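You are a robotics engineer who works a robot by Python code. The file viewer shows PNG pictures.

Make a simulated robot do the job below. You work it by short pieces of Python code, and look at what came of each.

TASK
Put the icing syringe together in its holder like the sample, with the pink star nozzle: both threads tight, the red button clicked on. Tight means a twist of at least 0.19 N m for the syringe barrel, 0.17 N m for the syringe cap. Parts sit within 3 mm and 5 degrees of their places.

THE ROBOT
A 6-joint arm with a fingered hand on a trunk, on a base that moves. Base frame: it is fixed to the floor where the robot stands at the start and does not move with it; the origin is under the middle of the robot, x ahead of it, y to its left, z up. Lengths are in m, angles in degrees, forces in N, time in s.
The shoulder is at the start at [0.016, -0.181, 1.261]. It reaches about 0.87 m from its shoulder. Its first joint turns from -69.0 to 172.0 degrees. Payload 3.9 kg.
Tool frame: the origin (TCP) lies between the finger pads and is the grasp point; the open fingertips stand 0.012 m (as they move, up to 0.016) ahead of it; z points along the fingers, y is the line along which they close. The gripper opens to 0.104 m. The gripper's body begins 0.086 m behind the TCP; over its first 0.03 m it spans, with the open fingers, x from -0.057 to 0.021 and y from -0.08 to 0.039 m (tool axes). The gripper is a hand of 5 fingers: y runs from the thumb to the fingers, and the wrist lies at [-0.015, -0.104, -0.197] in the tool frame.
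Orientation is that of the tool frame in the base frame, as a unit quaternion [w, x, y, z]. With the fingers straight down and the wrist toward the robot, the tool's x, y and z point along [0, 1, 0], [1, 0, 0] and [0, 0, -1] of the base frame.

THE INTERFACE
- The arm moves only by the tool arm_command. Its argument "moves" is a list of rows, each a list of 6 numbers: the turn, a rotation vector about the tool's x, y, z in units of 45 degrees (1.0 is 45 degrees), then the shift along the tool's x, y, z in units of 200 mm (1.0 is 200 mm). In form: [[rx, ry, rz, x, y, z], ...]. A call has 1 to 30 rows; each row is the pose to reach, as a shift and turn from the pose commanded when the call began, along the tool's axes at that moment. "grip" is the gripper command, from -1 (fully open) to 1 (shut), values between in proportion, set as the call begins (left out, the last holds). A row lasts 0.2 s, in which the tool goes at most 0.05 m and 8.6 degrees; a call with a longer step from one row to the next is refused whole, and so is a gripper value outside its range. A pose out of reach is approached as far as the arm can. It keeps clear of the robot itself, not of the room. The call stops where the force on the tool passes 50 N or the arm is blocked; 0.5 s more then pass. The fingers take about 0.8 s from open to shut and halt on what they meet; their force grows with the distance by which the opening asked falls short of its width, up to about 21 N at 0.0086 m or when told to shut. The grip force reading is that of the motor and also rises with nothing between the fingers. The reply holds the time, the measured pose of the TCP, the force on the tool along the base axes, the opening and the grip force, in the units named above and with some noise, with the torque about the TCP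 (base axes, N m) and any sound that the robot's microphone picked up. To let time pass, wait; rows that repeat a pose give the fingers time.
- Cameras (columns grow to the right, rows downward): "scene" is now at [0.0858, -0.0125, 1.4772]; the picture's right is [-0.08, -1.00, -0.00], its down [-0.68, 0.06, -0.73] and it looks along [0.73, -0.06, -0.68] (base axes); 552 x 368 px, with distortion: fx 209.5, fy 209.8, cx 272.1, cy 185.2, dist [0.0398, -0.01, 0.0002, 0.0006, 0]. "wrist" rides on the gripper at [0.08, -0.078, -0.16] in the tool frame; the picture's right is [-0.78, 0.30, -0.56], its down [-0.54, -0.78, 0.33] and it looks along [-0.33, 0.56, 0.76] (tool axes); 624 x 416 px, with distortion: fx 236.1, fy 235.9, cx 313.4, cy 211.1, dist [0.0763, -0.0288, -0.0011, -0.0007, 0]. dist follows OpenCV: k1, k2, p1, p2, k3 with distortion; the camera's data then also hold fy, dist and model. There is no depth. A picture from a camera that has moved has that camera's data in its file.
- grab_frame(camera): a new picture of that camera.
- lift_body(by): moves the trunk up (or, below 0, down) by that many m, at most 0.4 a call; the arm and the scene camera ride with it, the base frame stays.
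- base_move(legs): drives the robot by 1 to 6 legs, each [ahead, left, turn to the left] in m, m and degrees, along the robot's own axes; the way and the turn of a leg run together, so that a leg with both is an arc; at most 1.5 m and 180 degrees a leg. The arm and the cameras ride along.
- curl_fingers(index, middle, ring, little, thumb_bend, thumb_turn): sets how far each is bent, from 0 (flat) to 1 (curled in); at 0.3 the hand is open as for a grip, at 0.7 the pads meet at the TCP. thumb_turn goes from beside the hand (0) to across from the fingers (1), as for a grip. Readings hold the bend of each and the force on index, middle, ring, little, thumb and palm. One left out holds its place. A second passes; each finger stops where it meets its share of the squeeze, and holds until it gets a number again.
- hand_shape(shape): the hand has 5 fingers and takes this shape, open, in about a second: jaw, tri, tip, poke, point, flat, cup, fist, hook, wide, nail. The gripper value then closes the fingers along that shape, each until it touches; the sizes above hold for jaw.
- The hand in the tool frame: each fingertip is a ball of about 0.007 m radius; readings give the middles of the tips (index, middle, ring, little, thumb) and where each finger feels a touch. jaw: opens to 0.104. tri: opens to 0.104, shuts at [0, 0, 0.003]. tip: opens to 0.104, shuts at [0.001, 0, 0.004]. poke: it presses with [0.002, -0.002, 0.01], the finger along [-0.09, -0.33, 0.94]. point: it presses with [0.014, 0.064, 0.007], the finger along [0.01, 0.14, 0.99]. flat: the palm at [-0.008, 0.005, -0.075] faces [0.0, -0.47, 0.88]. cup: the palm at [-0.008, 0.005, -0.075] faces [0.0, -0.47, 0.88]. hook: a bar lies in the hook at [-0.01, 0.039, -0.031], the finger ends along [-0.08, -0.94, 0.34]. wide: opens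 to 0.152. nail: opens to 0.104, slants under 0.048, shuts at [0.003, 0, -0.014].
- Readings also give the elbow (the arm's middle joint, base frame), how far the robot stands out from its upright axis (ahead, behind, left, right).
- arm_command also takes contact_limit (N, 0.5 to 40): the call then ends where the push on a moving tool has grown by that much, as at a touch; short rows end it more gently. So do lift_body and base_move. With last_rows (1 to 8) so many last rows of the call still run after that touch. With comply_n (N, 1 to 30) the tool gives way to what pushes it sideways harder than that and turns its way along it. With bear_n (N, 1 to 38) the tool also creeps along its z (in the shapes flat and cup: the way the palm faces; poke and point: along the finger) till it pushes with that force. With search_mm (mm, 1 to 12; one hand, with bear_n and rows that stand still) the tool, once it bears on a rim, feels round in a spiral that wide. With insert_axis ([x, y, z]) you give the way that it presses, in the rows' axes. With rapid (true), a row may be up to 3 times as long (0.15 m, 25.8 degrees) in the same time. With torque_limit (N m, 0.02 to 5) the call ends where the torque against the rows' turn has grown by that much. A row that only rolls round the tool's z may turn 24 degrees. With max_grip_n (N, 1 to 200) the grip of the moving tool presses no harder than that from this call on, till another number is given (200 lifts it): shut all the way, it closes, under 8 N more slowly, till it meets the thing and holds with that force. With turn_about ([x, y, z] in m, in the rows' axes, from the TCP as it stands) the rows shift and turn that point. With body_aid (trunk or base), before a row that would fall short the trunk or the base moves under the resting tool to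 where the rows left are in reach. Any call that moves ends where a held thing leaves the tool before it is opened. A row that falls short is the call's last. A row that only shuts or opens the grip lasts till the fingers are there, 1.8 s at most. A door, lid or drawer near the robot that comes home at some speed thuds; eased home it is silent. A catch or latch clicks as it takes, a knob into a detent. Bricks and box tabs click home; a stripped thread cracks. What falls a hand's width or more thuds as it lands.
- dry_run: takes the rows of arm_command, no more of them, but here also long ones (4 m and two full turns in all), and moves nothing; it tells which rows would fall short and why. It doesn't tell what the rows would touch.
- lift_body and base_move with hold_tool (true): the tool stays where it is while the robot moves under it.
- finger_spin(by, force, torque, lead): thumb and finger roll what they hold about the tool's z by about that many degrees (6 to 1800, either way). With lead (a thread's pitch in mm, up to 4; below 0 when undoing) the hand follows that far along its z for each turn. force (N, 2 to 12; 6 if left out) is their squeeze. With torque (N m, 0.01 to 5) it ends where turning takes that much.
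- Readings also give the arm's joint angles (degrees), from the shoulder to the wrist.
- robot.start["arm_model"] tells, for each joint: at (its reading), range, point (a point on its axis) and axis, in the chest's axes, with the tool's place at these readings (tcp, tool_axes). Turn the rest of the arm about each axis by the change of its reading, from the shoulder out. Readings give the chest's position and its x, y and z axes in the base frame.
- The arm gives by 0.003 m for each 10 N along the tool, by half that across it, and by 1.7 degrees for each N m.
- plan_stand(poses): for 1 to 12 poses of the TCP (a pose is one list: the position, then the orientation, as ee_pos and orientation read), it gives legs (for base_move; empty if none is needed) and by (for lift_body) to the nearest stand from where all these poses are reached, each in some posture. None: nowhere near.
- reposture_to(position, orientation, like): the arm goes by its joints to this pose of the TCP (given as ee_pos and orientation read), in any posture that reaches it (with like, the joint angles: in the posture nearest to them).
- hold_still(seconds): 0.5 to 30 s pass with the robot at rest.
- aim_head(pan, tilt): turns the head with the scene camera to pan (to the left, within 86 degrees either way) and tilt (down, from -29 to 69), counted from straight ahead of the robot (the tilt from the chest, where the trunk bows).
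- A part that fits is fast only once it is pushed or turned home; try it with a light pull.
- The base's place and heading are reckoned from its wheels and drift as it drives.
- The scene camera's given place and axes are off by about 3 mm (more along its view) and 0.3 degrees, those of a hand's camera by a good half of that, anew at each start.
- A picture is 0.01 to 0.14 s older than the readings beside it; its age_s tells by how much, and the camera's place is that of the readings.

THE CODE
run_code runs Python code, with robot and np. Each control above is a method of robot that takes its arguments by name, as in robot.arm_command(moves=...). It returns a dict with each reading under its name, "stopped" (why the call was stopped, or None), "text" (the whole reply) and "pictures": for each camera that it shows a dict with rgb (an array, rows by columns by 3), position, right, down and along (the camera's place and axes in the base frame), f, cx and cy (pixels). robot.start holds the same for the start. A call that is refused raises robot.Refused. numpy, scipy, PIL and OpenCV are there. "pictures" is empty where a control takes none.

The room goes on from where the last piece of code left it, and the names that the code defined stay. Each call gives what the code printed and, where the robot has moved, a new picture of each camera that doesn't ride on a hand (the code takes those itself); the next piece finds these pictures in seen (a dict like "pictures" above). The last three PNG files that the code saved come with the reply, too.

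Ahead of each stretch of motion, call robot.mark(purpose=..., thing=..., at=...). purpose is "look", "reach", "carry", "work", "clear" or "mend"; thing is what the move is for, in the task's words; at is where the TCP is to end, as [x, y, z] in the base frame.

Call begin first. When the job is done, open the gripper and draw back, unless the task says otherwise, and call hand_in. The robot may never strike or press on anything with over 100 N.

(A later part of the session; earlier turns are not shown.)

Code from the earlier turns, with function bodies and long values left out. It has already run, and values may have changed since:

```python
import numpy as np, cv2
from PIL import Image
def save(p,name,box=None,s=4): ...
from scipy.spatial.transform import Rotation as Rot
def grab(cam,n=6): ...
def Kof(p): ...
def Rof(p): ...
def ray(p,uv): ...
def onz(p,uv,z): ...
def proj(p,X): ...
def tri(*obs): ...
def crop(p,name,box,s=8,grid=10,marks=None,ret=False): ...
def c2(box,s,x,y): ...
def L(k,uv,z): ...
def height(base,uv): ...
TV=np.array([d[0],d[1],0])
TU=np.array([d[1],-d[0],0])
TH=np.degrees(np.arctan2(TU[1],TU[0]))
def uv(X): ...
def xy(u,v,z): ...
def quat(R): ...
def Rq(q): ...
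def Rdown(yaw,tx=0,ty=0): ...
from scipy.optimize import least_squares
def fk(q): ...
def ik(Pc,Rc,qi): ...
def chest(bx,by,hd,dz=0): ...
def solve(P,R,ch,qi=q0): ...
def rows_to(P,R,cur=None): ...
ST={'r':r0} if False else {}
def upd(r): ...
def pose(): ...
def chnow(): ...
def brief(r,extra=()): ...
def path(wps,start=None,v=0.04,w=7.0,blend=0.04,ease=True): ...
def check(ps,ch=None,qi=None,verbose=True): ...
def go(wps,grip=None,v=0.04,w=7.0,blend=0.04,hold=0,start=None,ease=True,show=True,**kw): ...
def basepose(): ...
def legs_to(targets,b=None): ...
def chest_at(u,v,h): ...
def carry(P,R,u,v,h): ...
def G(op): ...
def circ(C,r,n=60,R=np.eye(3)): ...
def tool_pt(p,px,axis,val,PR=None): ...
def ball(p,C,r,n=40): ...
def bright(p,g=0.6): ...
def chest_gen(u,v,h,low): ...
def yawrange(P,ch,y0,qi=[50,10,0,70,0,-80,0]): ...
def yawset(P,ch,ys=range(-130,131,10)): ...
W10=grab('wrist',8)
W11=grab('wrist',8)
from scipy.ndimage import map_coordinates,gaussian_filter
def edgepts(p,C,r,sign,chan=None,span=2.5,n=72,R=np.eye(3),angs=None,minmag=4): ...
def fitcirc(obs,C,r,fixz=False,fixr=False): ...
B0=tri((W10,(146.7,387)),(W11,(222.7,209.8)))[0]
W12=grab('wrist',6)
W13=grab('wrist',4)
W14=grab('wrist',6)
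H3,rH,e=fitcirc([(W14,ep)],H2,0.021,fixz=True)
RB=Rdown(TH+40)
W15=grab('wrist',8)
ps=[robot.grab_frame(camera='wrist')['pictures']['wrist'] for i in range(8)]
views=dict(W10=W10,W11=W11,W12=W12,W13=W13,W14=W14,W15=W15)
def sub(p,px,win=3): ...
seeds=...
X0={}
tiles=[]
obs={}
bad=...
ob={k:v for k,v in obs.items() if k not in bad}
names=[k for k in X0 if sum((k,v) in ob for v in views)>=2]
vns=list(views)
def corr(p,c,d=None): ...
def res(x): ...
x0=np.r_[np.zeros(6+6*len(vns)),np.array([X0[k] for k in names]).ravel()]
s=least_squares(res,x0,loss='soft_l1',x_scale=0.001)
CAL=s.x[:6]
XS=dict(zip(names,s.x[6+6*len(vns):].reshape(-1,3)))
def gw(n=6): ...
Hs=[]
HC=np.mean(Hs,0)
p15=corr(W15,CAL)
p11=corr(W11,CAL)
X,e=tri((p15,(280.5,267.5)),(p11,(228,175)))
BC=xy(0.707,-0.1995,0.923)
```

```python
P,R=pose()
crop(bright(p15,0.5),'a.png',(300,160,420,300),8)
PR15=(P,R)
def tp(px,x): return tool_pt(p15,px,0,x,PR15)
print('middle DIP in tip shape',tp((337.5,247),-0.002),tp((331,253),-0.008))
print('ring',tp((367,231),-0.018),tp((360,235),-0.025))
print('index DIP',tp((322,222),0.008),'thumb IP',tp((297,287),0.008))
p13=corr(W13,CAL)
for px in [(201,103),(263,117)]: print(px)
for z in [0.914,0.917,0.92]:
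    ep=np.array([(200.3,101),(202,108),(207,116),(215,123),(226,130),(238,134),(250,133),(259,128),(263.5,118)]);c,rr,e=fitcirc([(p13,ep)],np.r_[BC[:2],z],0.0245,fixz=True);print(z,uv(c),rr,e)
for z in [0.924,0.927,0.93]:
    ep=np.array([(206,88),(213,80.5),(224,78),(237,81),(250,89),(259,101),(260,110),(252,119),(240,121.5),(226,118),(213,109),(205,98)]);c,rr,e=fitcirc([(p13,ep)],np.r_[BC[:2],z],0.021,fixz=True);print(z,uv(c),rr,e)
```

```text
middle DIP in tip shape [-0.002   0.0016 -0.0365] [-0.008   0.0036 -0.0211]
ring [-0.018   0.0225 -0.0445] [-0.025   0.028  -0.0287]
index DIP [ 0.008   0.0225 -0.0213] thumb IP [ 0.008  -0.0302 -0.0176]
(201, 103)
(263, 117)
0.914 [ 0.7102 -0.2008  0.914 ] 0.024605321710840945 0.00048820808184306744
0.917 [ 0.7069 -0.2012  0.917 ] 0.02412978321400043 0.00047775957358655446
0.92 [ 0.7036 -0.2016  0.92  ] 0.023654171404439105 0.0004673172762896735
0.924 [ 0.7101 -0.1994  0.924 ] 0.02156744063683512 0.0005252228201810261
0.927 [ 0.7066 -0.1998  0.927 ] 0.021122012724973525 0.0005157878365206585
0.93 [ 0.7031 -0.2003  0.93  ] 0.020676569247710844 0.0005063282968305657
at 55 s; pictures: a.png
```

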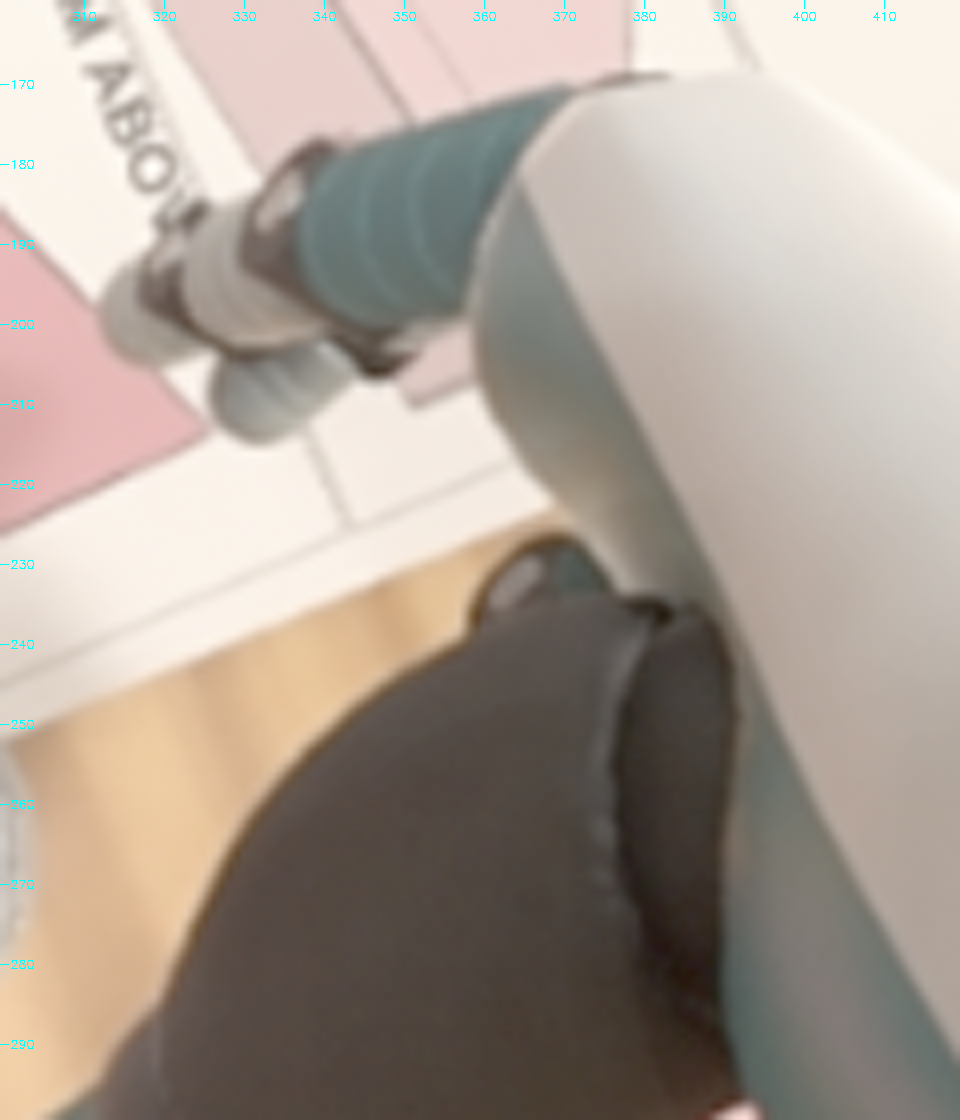

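```python
BC=xy(0.7076,-0.1996,0.926)
Pg=np.r_[BC[:2],0.9005]-RB@np.array([-0.0003,0.0,0])
r=go([(Pg+[0,0,0.04],RB),(Pg,RB)],grip=G(0.068),v=0.022,blend=0.01);print(r['fingertips'],uv(pose()[0]),uv(Pg))
r=upd(robot.arm_command(moves=[[0]*6]*3,grip=1.0,max_grip_n=12));brief(r,['fingertips'])
W16=gw(4);P,R=pose()
crop(W16,'a.png',(230,190,370,330),8,marks=np.r_[proj(W16,circ(BC,0.021)),proj(W16,circ(BC-[0,0,.01],0.0243)),proj(W16,circ(BC-[0,0,0.1035],0.0085))])
```

```text
stopped: None | time_s: 56.9 | ee_pos: [0.7364, 0.0061, 0.9008] | force: [-0.5, 0.1, 0.3] | wrist_torque: [0.0, -0.01, 0.02] | opening: 0.0689 | grasp_force: 0.1 | finger forces: [0.0, 0.1, 0.0, 0.0, 0.0, 0.0] | joint angles: [38.6, 24.4, 0.0, 63.5, 42.9, -74.5, -40.2]
    joints allow a turn about the tool's z of: [130.0, -20.0]
[[0.009, 0.0415, 0.0042], [-0.0091, 0.0409, 0.0036], [-0.025, -0.0069, -0.0547], [-0.0361, -0.0082, -0.062], [-0.0008, -0.042, 0.0032]] [ 0.7086 -0.2006  0.9008] [ 0.7074 -0.1994  0.9005]
stopped: None | time_s: 59.4 | ee_pos: [0.7364, 0.006, 0.9007] | force: [0.1, 0.0, -0.2] | wrist_torque: [0.0, 0.0, 0.0] | opening: 0.0339 | grasp_force: 12.5 | finger forces: [5.7, 5.1, 0.1, 0.1, 11.5, 0.1] | joint angles: [38.6, 24.4, 0.0, 63.6, 42.8, -74.5, -40.2] | fingertips: [[0.0086, 0.0219, 0.0031], [-0.0091, 0.021, 0.0042], [-0.0249, -0.0065, -0.0624], [-0.0357, -0.008, -0.0682], [-0.0003, -0.0281, 0.0033]]
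    mean force: [0.02, 0.07, 0.08] / touch: [[0.0066, 0.0178, 0.0043], [-0.0071, 0.0159, 0.0033], -, -, [-0.0001, -0.0233, 0.0031]] / joints allow a turn about the tool's z of: [130.0, -20.0]
at 59 s; pictures: scene, a.png
```

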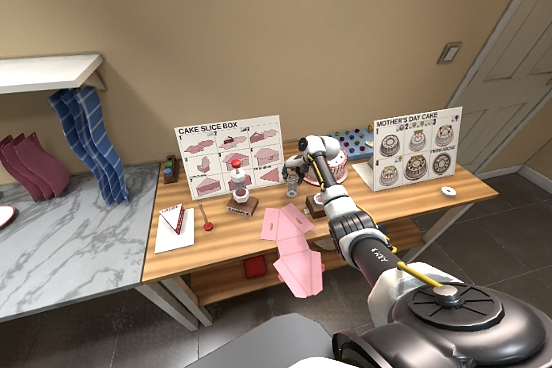

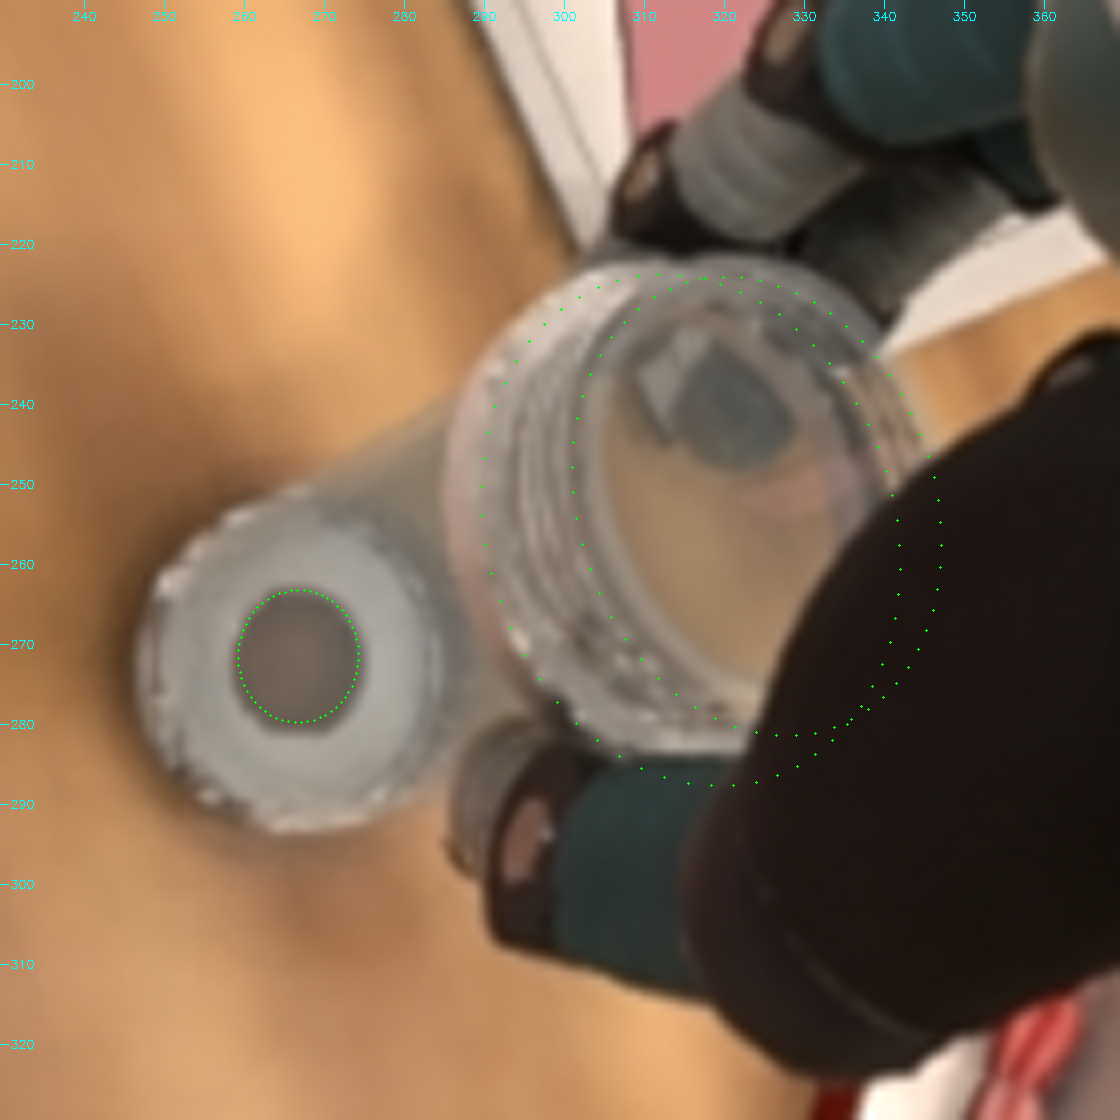

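```python
P,R=pose()
BB=np.array([0,-0.0018,0.0815])
robot.mark(purpose='carry',thing='syringe barrel',at=list(np.r_[HC[:2],0.96]))
RS=Rdown(TH+80)
Pt=np.r_[HC[:2],0.893]-RS@BB
wp=[(P+[0,0,0.085],R),(Pt+[0,0,0.012],RS),(Pt,RS)]
q=check(path(wp),verbose=3)
for y in [80,40,0,-40,-80,-90]: q=check([(np.r_[HC[:2],0.952],Rdown(TH+y))],qi=q)
r=go(wp,v=0.028,w=6,blend=0.018);print(r['fingertips'])
W17=gw(6);P,R=pose()
crop(W17,'a.png',(210,200,360,330),8,marks=np.r_[proj(W17,circ(HC,0.0213)),proj(W17,circ(P+R@BB,0.0205)),proj(W17,circ(P+R@(BB-[0,0,.0035]),0.009))])
S6=grab('scene',6);crop(S6,'b.png',(280,140,360,225),12)
```

```text
0 [ 0.709 -0.201  0.913] [ 39.  25.   0.  64.  43. -76. -40.] 0.0 elb [ 0.33 -0.21  1.09] wr [ 0.64 -0.28  1.11]
3 [ 0.696 -0.21   0.984] [ 40.  30.   0.  73.  49. -86. -38.] 0.0 elb [ 0.33 -0.24  1.1 ] wr [ 0.63 -0.29  1.18]
6 [ 0.648 -0.248  0.986] [ 37.  38.   0.  75.  65. -94. -54.] 0.0 elb [ 0.31 -0.28  1.11] wr [ 0.61 -0.35  1.18]
9 [ 0.605 -0.281  0.983] [  36.   44.    0.   73.   76. -103.  -70.] 0.0 elb [ 0.3  -0.31  1.12] wr [ 0.6  -0.39  1.18]
10 [ 0.604 -0.283  0.974] [  35.   44.    0.   72.   75. -102.  -71.] 0.0 elb [ 0.3  -0.31  1.12] wr [ 0.6  -0.39  1.17]
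0 [ 0.603 -0.284  0.952] [  34.   43.    0.   70.   74. -100.  -74.] 0.0 elb [ 0.3  -0.31  1.12] wr [ 0.6  -0.39  1.15]
0 [ 0.603 -0.284  0.952] [ 13.  52.   0.  94.  69. -71. -27.] 0.0 elb [ 0.22 -0.36  1.11] wr [ 0.53 -0.36  1.15]
0 [ 0.603 -0.284  0.952] [  7.  44.   0. 104.  33. -72.  22.] 0.0 elb [ 0.2  -0.33  1.07] wr [ 0.5  -0.3   1.15]
0 [ 0.603 -0.284  0.952] [ 16.  26.   0. 100.  -2. -91.  49.] 0.0 elb [ 0.23 -0.24  1.02] wr [ 0.51 -0.23  1.15]
0 [ 0.603 -0.284  0.952] [  28.   16.    0.   83.  -23. -106.   76.] 0.0 elb [ 0.29 -0.17  1.03] wr [ 0.57 -0.18  1.15]
0 [ 0.603 -0.284  0.952] [  31.   15.    0.   78.  -25. -110.   84.] 0.0 elb [ 0.3  -0.16  1.04] wr [ 0.59 -0.18  1.15]
stopped: None | time_s: 62.5 | ee_pos: [0.6589, -0.1024, 0.9748] | force: [0.2, 0.4, -1.0] | wrist_torque: [-0.01, -0.03, -0.01] | opening: 0.0339 | grasp_force: 12.2 | finger forces: [6.0, 5.4, 0.0, 0.0, 11.3, 0.1] | joint angles: [34.2, 44.3, 0.0, 74.0, 75.9, -101.9, -69.7]
    touch: [[0.0067, 0.0182, 0.0037], [-0.0073, 0.0159, 0.0038], -, -, [-0.0001, -0.0225, 0.0017]] / joints allow a turn about the tool's z of: [170.0, -10.0]
[[0.0086, 0.0219, 0.0031], [-0.0091, 0.021, 0.0042], [-0.0246, -0.0048, -0.0646], [-0.0367, -0.0054, -0.0699], [-0.0003, -0.0281, 0.0033]]
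at 62 s; pictures: scene, a.png, b.png
```

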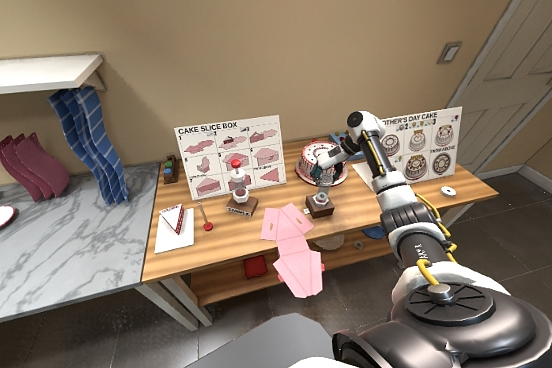

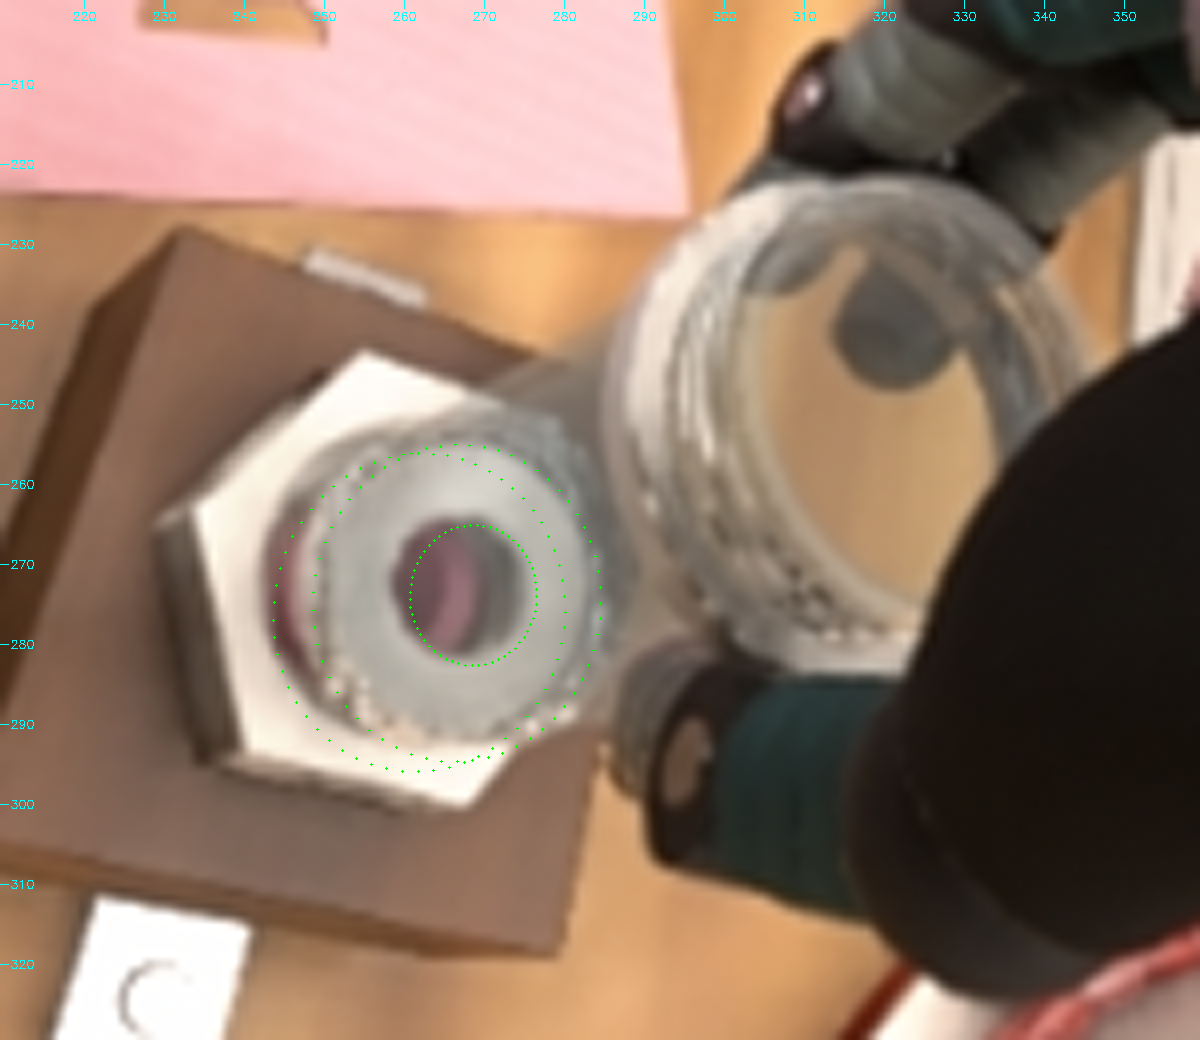

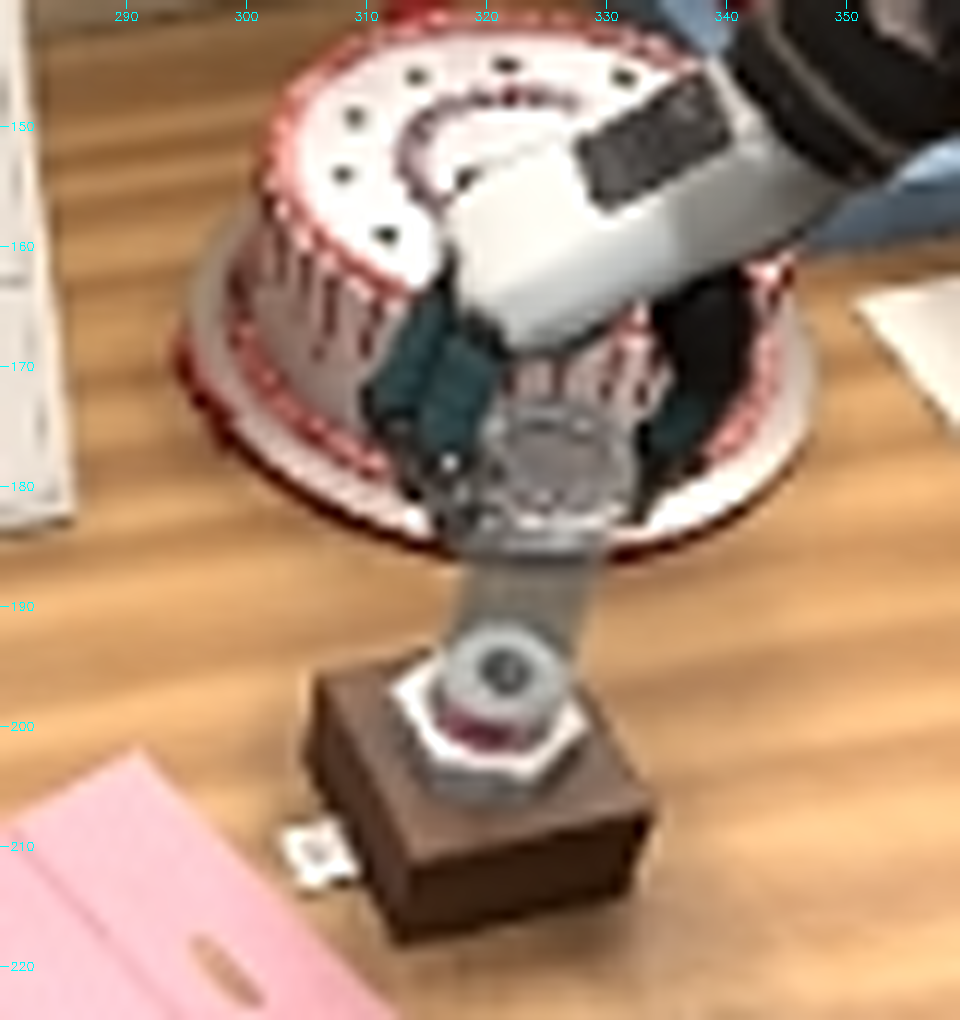

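```python
def hexfit(p,pxs,z):
    X=np.array([onz(p,a,z) for a in pxs])[:,:2]
    def f(x):
        a=x[2]+np.arange(len(X))*np.pi/3*sg;return (x[:2]+x[3]*np.c_[np.cos(a),np.sin(a)]-X).ravel()
    best=None
    for sg in (1,-1):
        c=X.mean(0);s=least_squares(f,np.r_[c,np.arctan2(*(X[0]-c)[::-1]),0.032])
        if best is None or s.cost<best.cost: best=s
    return np.r_[best.x[:2],z],best.x[3],np.abs(best.fun).max()
c,rr,e=hexfit(W17,[(255,243.3),(233.5,263.8),(240,293.5),(268,300.3)],0.8807);print('ring',uv(c),rr,e);H17=c
zb=P[2]-0.078
ep=edgepts(W17,onz(W17,(266.5,272.6),zb),0.009,+1,span=2);cb,rb,e=fitcirc([(W17,ep)],onz(W17,(266.5,272.6),zb),0.009,fixz=True);print('hole',uv(cb),rb,e,'tool',R.T@(cb-P))
zt=P[2]+0.0153
ep2=np.array([(300.5,226.5),(293,234),(289,243),(288.3,252),(290,262),(294,270.5),(306,222.5)])
ct,rt,e=fitcirc([(W17,ep2)],np.r_[P[:2],zt],0.0243,fixz=True,fixr=True);print('flange',uv(ct),rt,e,'tool',R.T@(ct-P))
ep3=np.array([(320,221),(330,224.5),(338,231),(343,240),(311,222.5),(304,229),(300,240),(299.5,251),(303,264),(310,273.5),(319,278.5)])
c3,r3,e=fitcirc([(W17,ep3)],np.r_[P[:2],P[2]+0.0253],0.021,fixz=True);print('rim',uv(c3),r3,e,'tool',R.T@(c3-P))
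print(uv(P),np.degrees(Rot.from_matrix(RS.T@R).as_rotvec()))
crop(W17,'a.png',(225,205,355,315),10,marks=np.r_[proj(W17,circ(H17,0.0213)),proj(W17,circ(cb,rb)),proj(W17,circ(ct,rt)),proj(W17,circ(c3,r3))])
```

```text
ring [ 0.6003 -0.2804  0.8807] 0.031794472887518244 0.0005953500372976733
hole [ 0.6011 -0.2843  0.8968] 0.00918365187700102 0.0001712848386174028 tool [ 0.0024 -0.0017  0.078 ]
flange [ 0.6001 -0.2824  0.9901] 0.0243 0.0001236712530737552 tool [ 0.0037 -0.     -0.0153]
rim [ 0.6    -0.2816  1.0001] 0.021715474366912037 0.00027745495379130625 tool [ 0.004   0.0007 -0.0253]
[ 0.6038 -0.283   0.9748] [0.     0.     0.0924]
at 62 s; pictures: a.png
```

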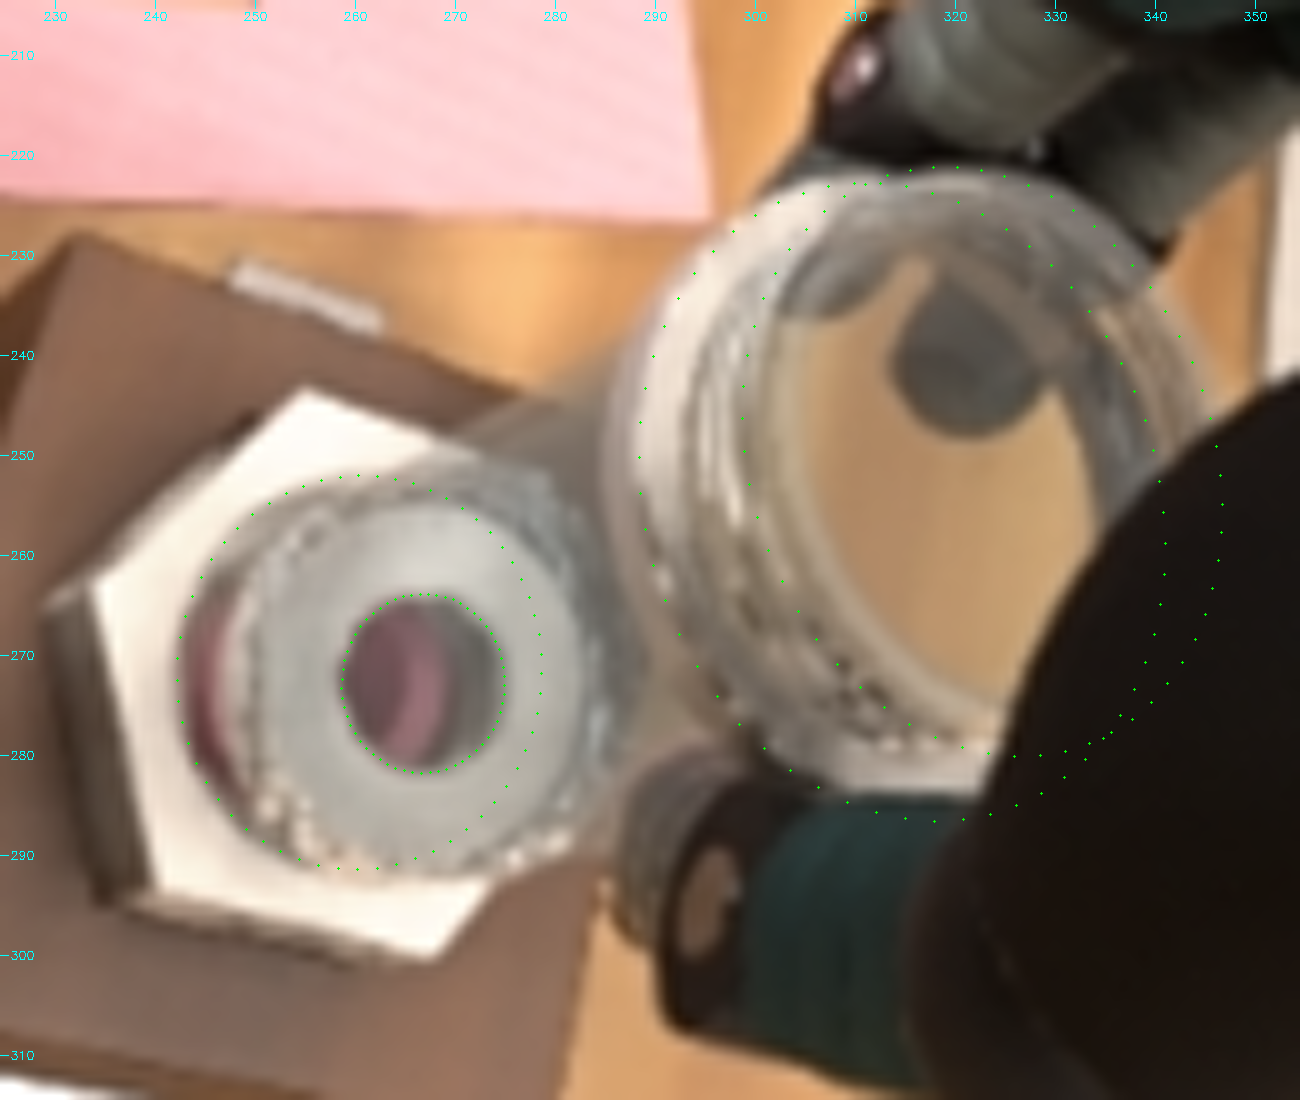

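```python
def uncorr(p,c):
    R=Rof(p)@Rot.from_rotvec(-c[3:]).as_matrix();q=dict(p);q['position']=p['position']-R@c[:3];q['right'],q['down'],q['along']=R.T;return q
views['W16']=uncorr(W16,CAL);views['W17']=uncorr(W17,CAL)
XS['hexE']=2*HC-XS['hexB'];XS['hexE'][2]=.8807
XS['hexC']=2*HC-(HC+(XS['hexA']-XS['hexB']));XS['hexC']=HC+(XS['hexB']-XS['hexA']);XS['hexC'][2]=.8807
XS['pap2']=onz(p11,(214,343.7),0.819);XS['blkFL']=onz(p11,(230.5,309),0.864)
tiles=[];cand={}
for k,X in XS.items():
    row=[]
    for vn in ['W11','W15','W16','W17']:
        p=corr(views[vn],CAL);px=proj(p,X)[0];t=np.zeros((126,126,3),np.uint8)
        if 11<px[0]<612 and 11<px[1]<404 and (X-p['position'])@p['along']>0:
            s=sub(p,px,5);cand[k,vn]=s;c=np.round(px).astype(int)
            t=crop(p,None,(c[0]-10,c[1]-10,c[0]+11,c[1]+11),6,0,[s],True);cv2.circle(t,(int((s[0]-c[0]+10.5)*6),int((s[1]-c[1]+10.5)*6)),5,(0,255,0),1)
        cv2.putText(t,k,(2,12),0,0.4,(0,255,255),1)
        row.append(t)
    tiles.append(np.vstack(row))
tiles+= [tiles[0]*0]*(18-len(tiles))
Image.fromarray(np.vstack([np.hstack(tiles[:9]),np.hstack(tiles[9:])])).save('a.png');save(W17,'b.png',None,2)
```

```text
at 62 s; pictures: a.png, b.png
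```

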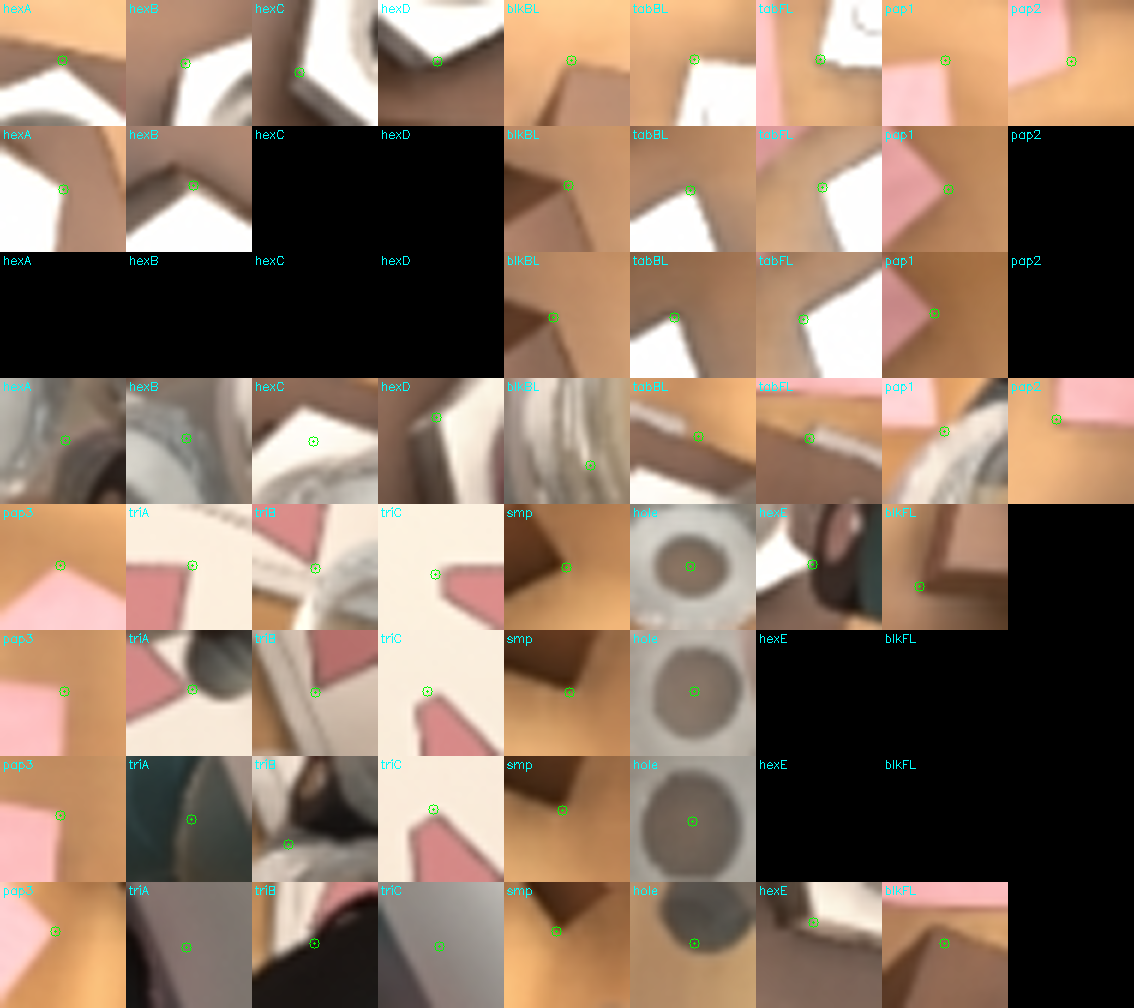

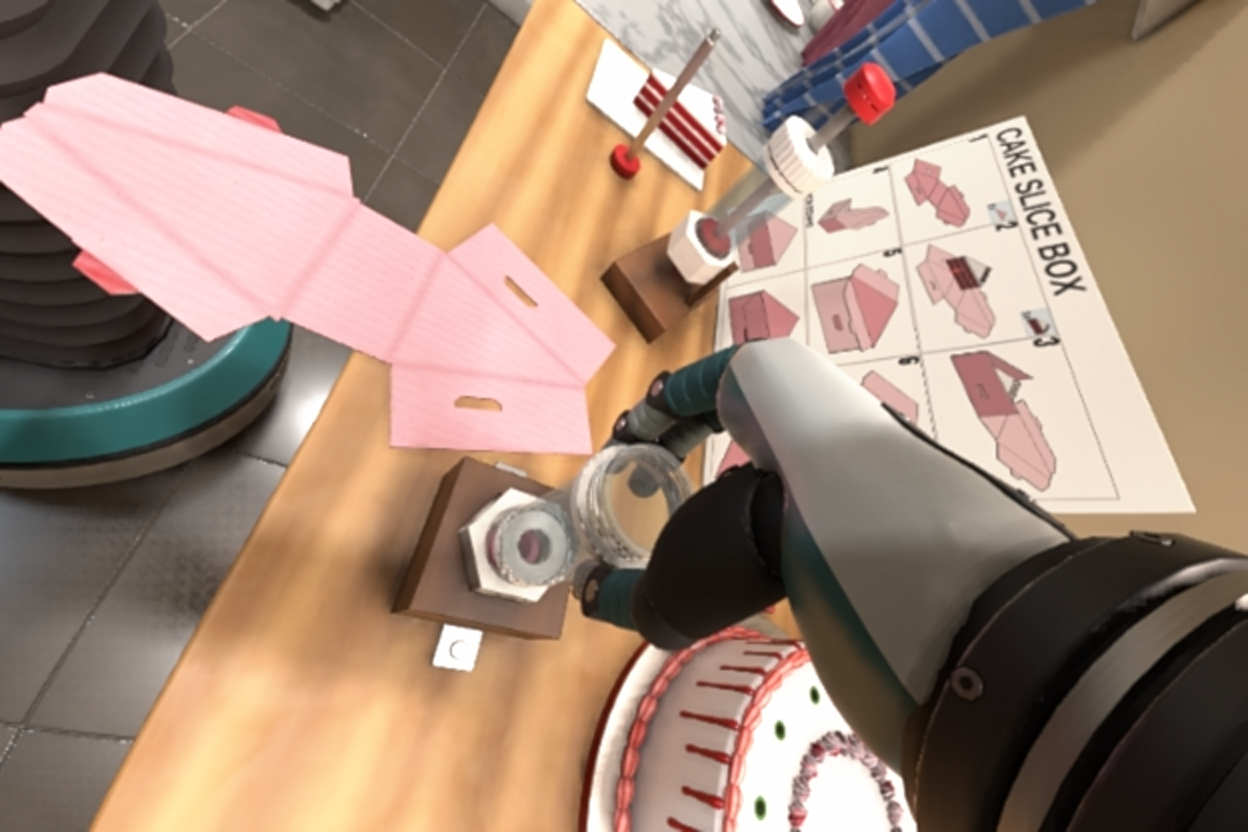

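```python
for k in ['blkBL','tabBL','tabFL','pap1','pap3','smp']: ob[k,'W16']=cand[k,'W16']
for k in ['pap2','pap3','smp']: ob[k,'W17']=cand[k,'W17']
ob['smp','W15']=cand['smp','W15'];ob['pap2','W11']=sub(W11,(213.5,343.5),3);ob['triA','W15']=cand['triA','W15']
ob['hexC','W17']=sub(W17,(255,243.3),3);ob['hexD','W17']=np.array((233.3,263.6));ob['pap1','W17']=sub(W17,(295.5,226.3),2)
ob['blkFL','W17']=np.array((232.3,227.5));ob['blkFL','W11']=np.array((230.3,309.2))
ob['hexC','W11']=np.array((249.3,285.3));ob['hexC','W12']=np.array((257.3,283.6));ob['hexC','W13']=np.array((268.8,274.6));ob['hexC','W14']=np.array((268.2,274.5))
ob.pop(('triC','W15'),None)
names=[k for k in XS if sum((k,v) in ob for v in views)>=2];vns=list(views)
def res2(x):
    Xs=x[6+6*len(vns):].reshape(-1,3)
    ex=[(Xs[i][2]-0.8807)/0.0007 for i,k in enumerate(names) if k.startswith('hex')]
    c=x[:6].copy()
    return np.r_[res(x),ex]
x0=np.r_[np.zeros(6+6*len(vns)),np.array([XS[k] for k in names]).ravel()]
s=least_squares(res2,x0,loss='soft_l1',x_scale=0.001);CAL2=s.x[:6];print(CAL2*1000,np.sqrt(np.mean(s.fun**2)))
print(np.sqrt(np.diag(np.linalg.inv(s.jac.T@s.jac)))[:6]*1000)
DS=s.x[6:6+6*len(vns)].reshape(-1,6);print(DS*1000)
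XS2=dict(zip(names,s.x[6+6*len(vns):].reshape(-1,3)))
for k in names: print(k,uv(XS2[k]),[ (vn,(proj(corr(views[vn],CAL2,DS[j]),XS2[k])[0]-ob[k,vn]).round(1).tolist()) for j,vn in enumerate(vns) if (k,vn) in ob and np.abs(proj(corr(views[vn],CAL2,DS[j]),XS2[k])[0]-ob[k,vn]).max()>0.7])
print('ring',uv((XS2['hexA']+XS2['hexD'])/2),uv(XS2['hexA']+XS2['hexC']-XS2['hexB']))
```

```text
[-1.8275  0.0155  0.5041 -0.8116  2.841  -0.6129] 0.5430675144207067
[0.7902 0.7053 1.0472 2.2242 2.4668 2.3885]
[[ 0.166  -0.0252  0.1032  0.5884  1.2721 -0.7343]
 [ 0.065   0.1728 -0.099  -1.3576  0.0492 -0.0716]
 [ 0.4892  0.0291  0.1741 -0.7775  2.6421  0.0776]
 [-0.2732  0.0023  0.0242  0.4874 -0.3219  0.2186]
 [-0.3272 -0.2923 -0.042   1.0809 -0.9934  0.0324]
 [-0.5823 -0.1822 -0.3558  0.3565 -2.2928  2.3344]
 [ 0.0702  0.0092  0.0703  0.3902 -0.1772 -1.2191]
 [ 0.1605  0.2786  0.0761 -1.6563  0.8912 -0.0612]]
hexA [ 0.6328 -0.2828  0.8813] []
hexB [ 0.6164 -0.2555  0.8801] [('W12', [0.5, -1.1]), ('W15', [-0.8, 0.4])]
hexC [ 0.5846 -0.2557  0.881 ] []
hexD [ 0.569  -0.2836  0.8806] []
blkBL [ 0.642  -0.2407  0.8656] []
tabBL [ 0.6111 -0.2194  0.8215] []
tabFL [ 0.5884 -0.2197  0.8209] []
pap1 [ 0.6598 -0.1845  0.8194] [('W17', [-1.1, -0.1])]
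pap2 [ 0.5221 -0.2344  0.8201] []
pap3 [ 0.6602 -0.0709  0.819 ] []
triA [ 0.8157 -0.1633  0.8907] []
triB [ 0.7816 -0.1633  0.8299] []
triC [ 0.7997 -0.0788  0.8636] []
smp [ 0.6946 -0.0476  0.8175] []
hole [ 0.7062 -0.1997  0.8203] []
blkFL [ 0.5581 -0.2408  0.8649] []
ring [ 0.6009 -0.2832  0.881 ] [ 0.601  -0.283   0.8821]
at 62 s; pictures: none, as the robot has not moved
```

```python
CAL=CAL2
HC=(XS2['hexA']+XS2['hexD'])/2;HC[2]=0.8807
for nm,p in [('noDS',corr(views['W17'],CAL)),('DS',corr(views['W17'],CAL,DS[-1]))]:
    c,rr,e=hexfit(p,[(255,243.3),(233.5,263.8),(240,293.5),(268,300.3)],0.8807)
    cb,rb,e=fitcirc([(p,ep)],cb,0.009,fixz=True);ct,rt,e=fitcirc([(p,ep2)],ct,0.0243,fixz=True,fixr=True);c3,r3,e=fitcirc([(p,ep3)],c3,0.021,fixz=True)
    print(nm,'ring',uv(c),'hole',uv(cb),R.T@(cb-P),'flange',R.T@(ct-P),'rim',R.T@(c3-P))
```

```text
noDS ring [ 0.6001 -0.2821  0.8807] hole [ 0.6008 -0.286   0.8968] [ 0.0024 -0.0034  0.078 ] flange [ 0.0039 -0.002  -0.0153] rim [ 0.0044 -0.0013 -0.0253]
DS ring [ 0.6007 -0.2827  0.8807] hole [ 0.6014 -0.2865  0.8968] [ 0.0017 -0.0038  0.078 ] flange [ 0.0033 -0.0023 -0.0153] rim [ 0.0039 -0.0017 -0.0253]
at 62 s; pictures: none, as the robot has not moved
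```

```python
P,R=pose()
sh=-0.0007*TU+0.0038*TV
robot.mark(purpose='carry',thing='syringe barrel',at=list(P+sh-[0,0,0.018]))
r=go([(P+sh-[0,0,0.005],RS),(P+sh-[0,0,0.026],RS)],v=0.004,blend=0.002,ease=False,contact_limit=3.0)
P,R=pose();print('bottom z',P[2]-0.0815,uv(P))
W18=gw(4)
crop(W18,'a.png',(210,200,360,330),8,marks=np.r_[proj(W18,circ(HC,0.0213))])
```

```text
stopped: stopped in row 6: the force on the tool changed by as much as was asked; the commanded pose now lies on the row's line, as far along as the tool got | time_s: 64.1 | ee_pos: [0.6564, -0.0998, 0.9638] | force: [-0.6, -1.2, 0.9] | wrist_torque: [-0.01, 0.03, 0.02] | opening: 0.033 | grasp_force: 12.4 | finger forces: [6.1, 4.8, 0.1, 0.0, 11.8, 0.1] | joint angles: [33.4, 43.2, 0.0, 73.6, 74.9, -100.9, -70.5]
    touch: [[0.0064, 0.0183, 0.0041], [-0.0075, 0.0155, 0.0028], -, -, [0.0001, -0.0232, 0.0015]] / joints allow a turn about the tool's z of: [180.0, -20.0] / stopped in row 6: the force on the tool changed by as much as was asked; the commanded pose now lies on the row's line, as far along as the tool got
bottom z 0.8823 [ 0.6021 -0.2798  0.9638]
at 64 s; pictures: scene, a.png
```

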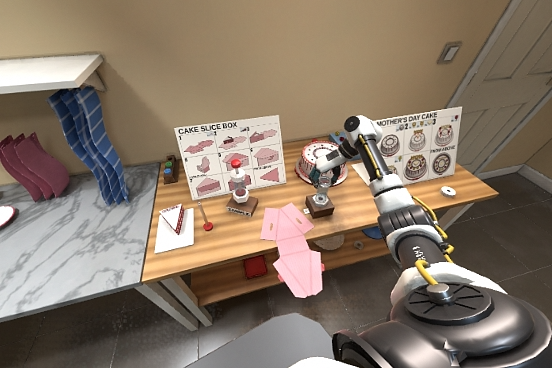

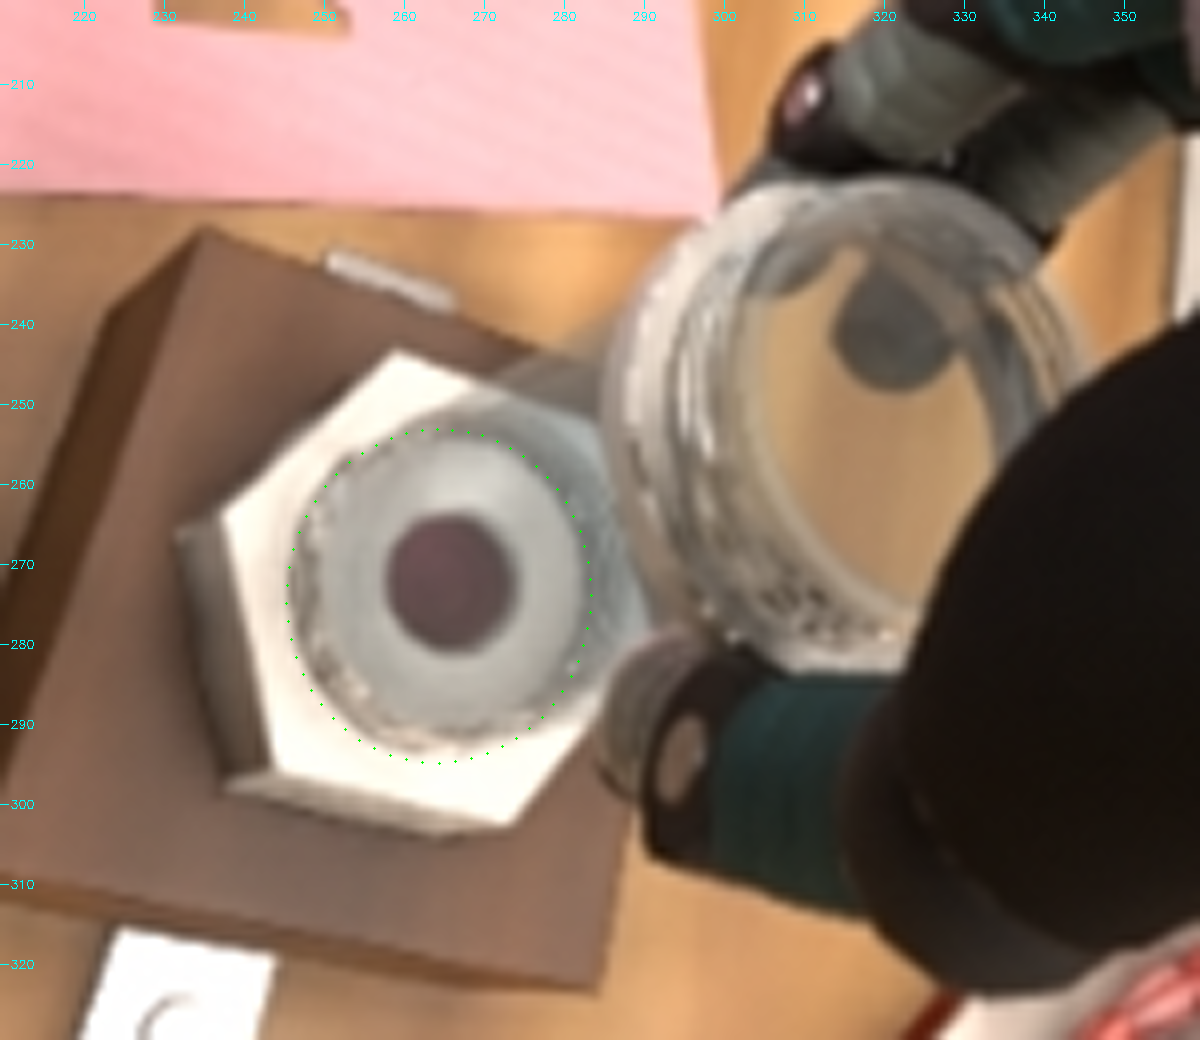

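```python
W18=gw(10)
def hexedges(p,C,ang,rr,z,which):
    g=p['rgb'].astype(float).mean(2);out=[]
    for k in which:
        A=np.r_[C[:2]+rr*np.array([np.cos(ang+k*np.pi/3),np.sin(ang+k*np.pi/3)]),z];B=np.r_[C[:2]+rr*np.array([np.cos(ang+(k+1)*np.pi/3),np.sin(ang+(k+1)*np.pi/3)]),z]
        a,b=proj(p,[A,B]);t=(b-a)/np.linalg.norm(b-a);n=np.array([t[1],-t[0]]);n*=np.sign(n@(a-proj(p,np.r_[C[:2],z])[0]))
        for f in which[k]:
            x=a+f*(b-a);ts=np.arange(-2.5,2.5,.1);xs=x+ts[:,None]*n
            F=lambda s: map_coordinates(g,[(xs+s*n)[:,1],(xs+s*n)[:,0]],order=3,prefilter=False)
            d=F(-.5)-F(.5);out.append((k,xs[np.argmax(d)]))
    return out
c,rr,e=hexfit(W18,[(259,243.5),(237,263.6),(244,295.5),(273.3,302.7)],0.8812);print('hex',uv(c),rr,e)
c0=onz(W18,(265.7,272.3),0.8835)
ep=edgepts(W18,c0,0.009,+1,span=2);cb,rb,e=fitcirc([(W18,ep)],c0,0.009,fixz=True);print('hole',uv(cb),rb,e)
epb=edgepts(W18,c,0.0213,+1,span=2,angs=lambda a:(a[0]<262 or a[1]>288) );cr,r2,e=fitcirc([(W18,epb)],c,0.0213,fixz=True);print('bore',uv(cr),r2,e)
crop(W18,'a.png',(228,235,298,310),15,marks=np.r_[ep,epb,proj(W18,circ(c,0.0213,120))])
```

```text
hex [ 0.601  -0.2818  0.8812] 0.03152697889145018 0.00027865448288555417
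hole [ 0.6004 -0.2826  0.8835] 0.009076138208275962 0.00018900640979125586
bore [ 0.6007 -0.282   0.8812] 0.021582495414675832 0.00026552971199914066
at 64 s; pictures: a.png
```

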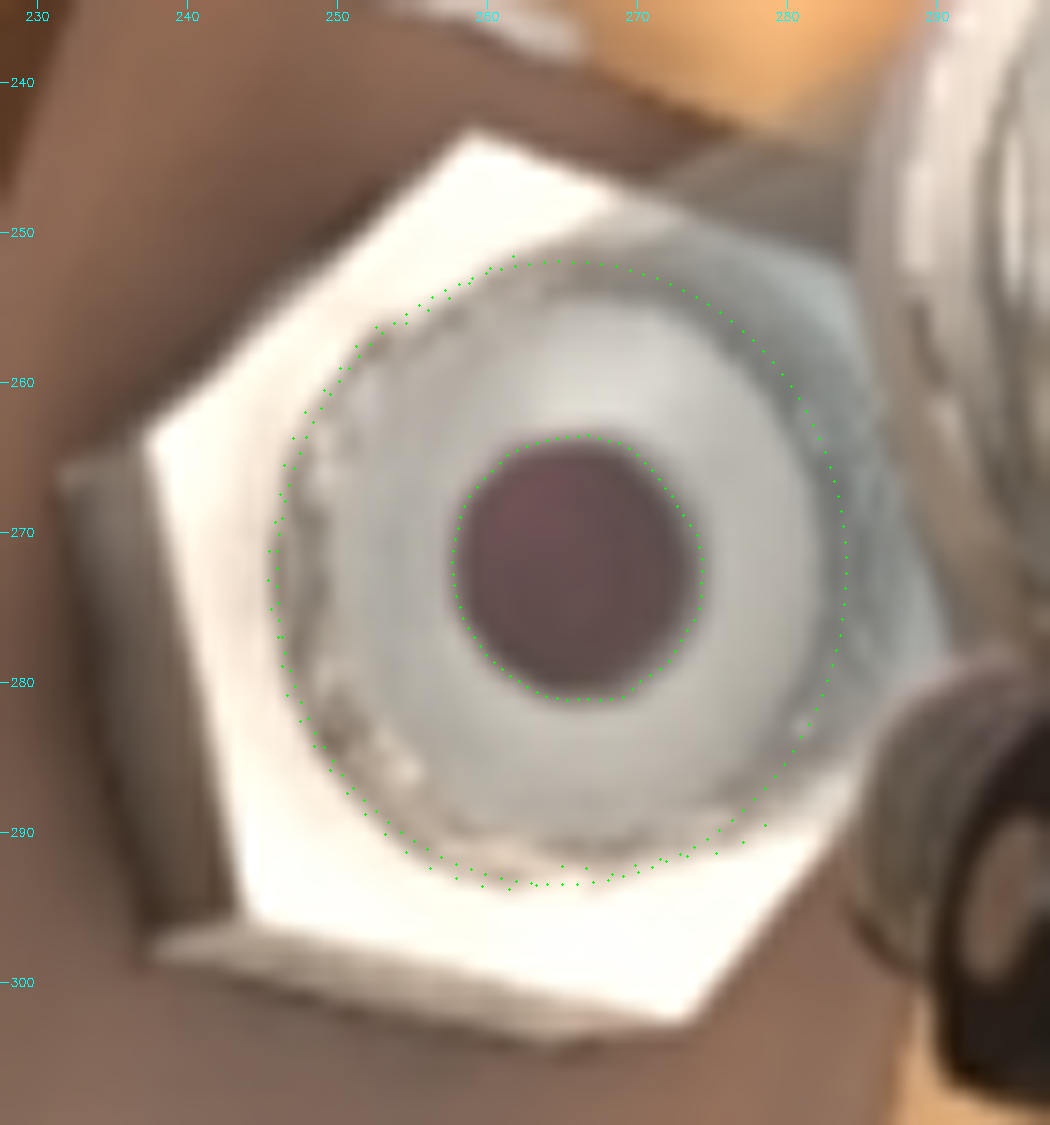

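```python
def yaw_of(R): return (np.degrees(np.arctan2(R[1,1],R[0,1]))-TH+180)%360-180
def twist(deg,about,step=8,hold=0,**kw):
    n=int(np.ceil(abs(deg)/step));a=np.linspace(0,deg,n+1)[1:];a=list(a)+[deg]*hold
    r=upd(robot.arm_command(moves=[[0,0,float(x)/45,0,0,0] for x in a],turn_about=[float(x) for x in about],**kw));brief(r)
    P,R=pose();print('   yaw',round(yaw_of(R),1),'axis at',uv(P+R@np.array(about)),'tilt',np.degrees(np.arccos(-R[2,2])).round(2));return r
robot.mark(purpose='work',thing='syringe barrel',at=list(np.r_[HC[:2],0.953]))
AB=[0.0014,-0.0031,0.0]
r=twist(48,AB,bear_n=5,torque_limit=0.15)
W19=gw(4)
crop(W19,'a.png',(210,200,360,330),8,marks=np.r_[proj(W19,circ(HC,0.0213))])
```

```text
stopped: None | time_s: 65.8 | ee_pos: [0.6579, -0.0996, 0.9621] | force: [0.4, -0.5, 2.1] | wrist_torque: [-0.03, -0.02, 0.06] | opening: 0.033 | grasp_force: 11.3 | finger forces: [6.4, 5.2, 0.0, 0.0, 12.2, 0.0] | joint angles: [10.8, 52.0, 0.0, 98.9, 62.3, -69.7, -14.2]
    touch: [[0.0063, 0.0169, 0.0038], [-0.0071, 0.0158, 0.0034], -, -, [-0.0015, -0.0237, 0.0031]] / joints allow a turn about the tool's z of: [130.0, -70.0]
   yaw 32.0 axis at [ 0.6002 -0.2805  0.9621] tilt 0.11
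at 66 s; pictures: scene, a.png
```

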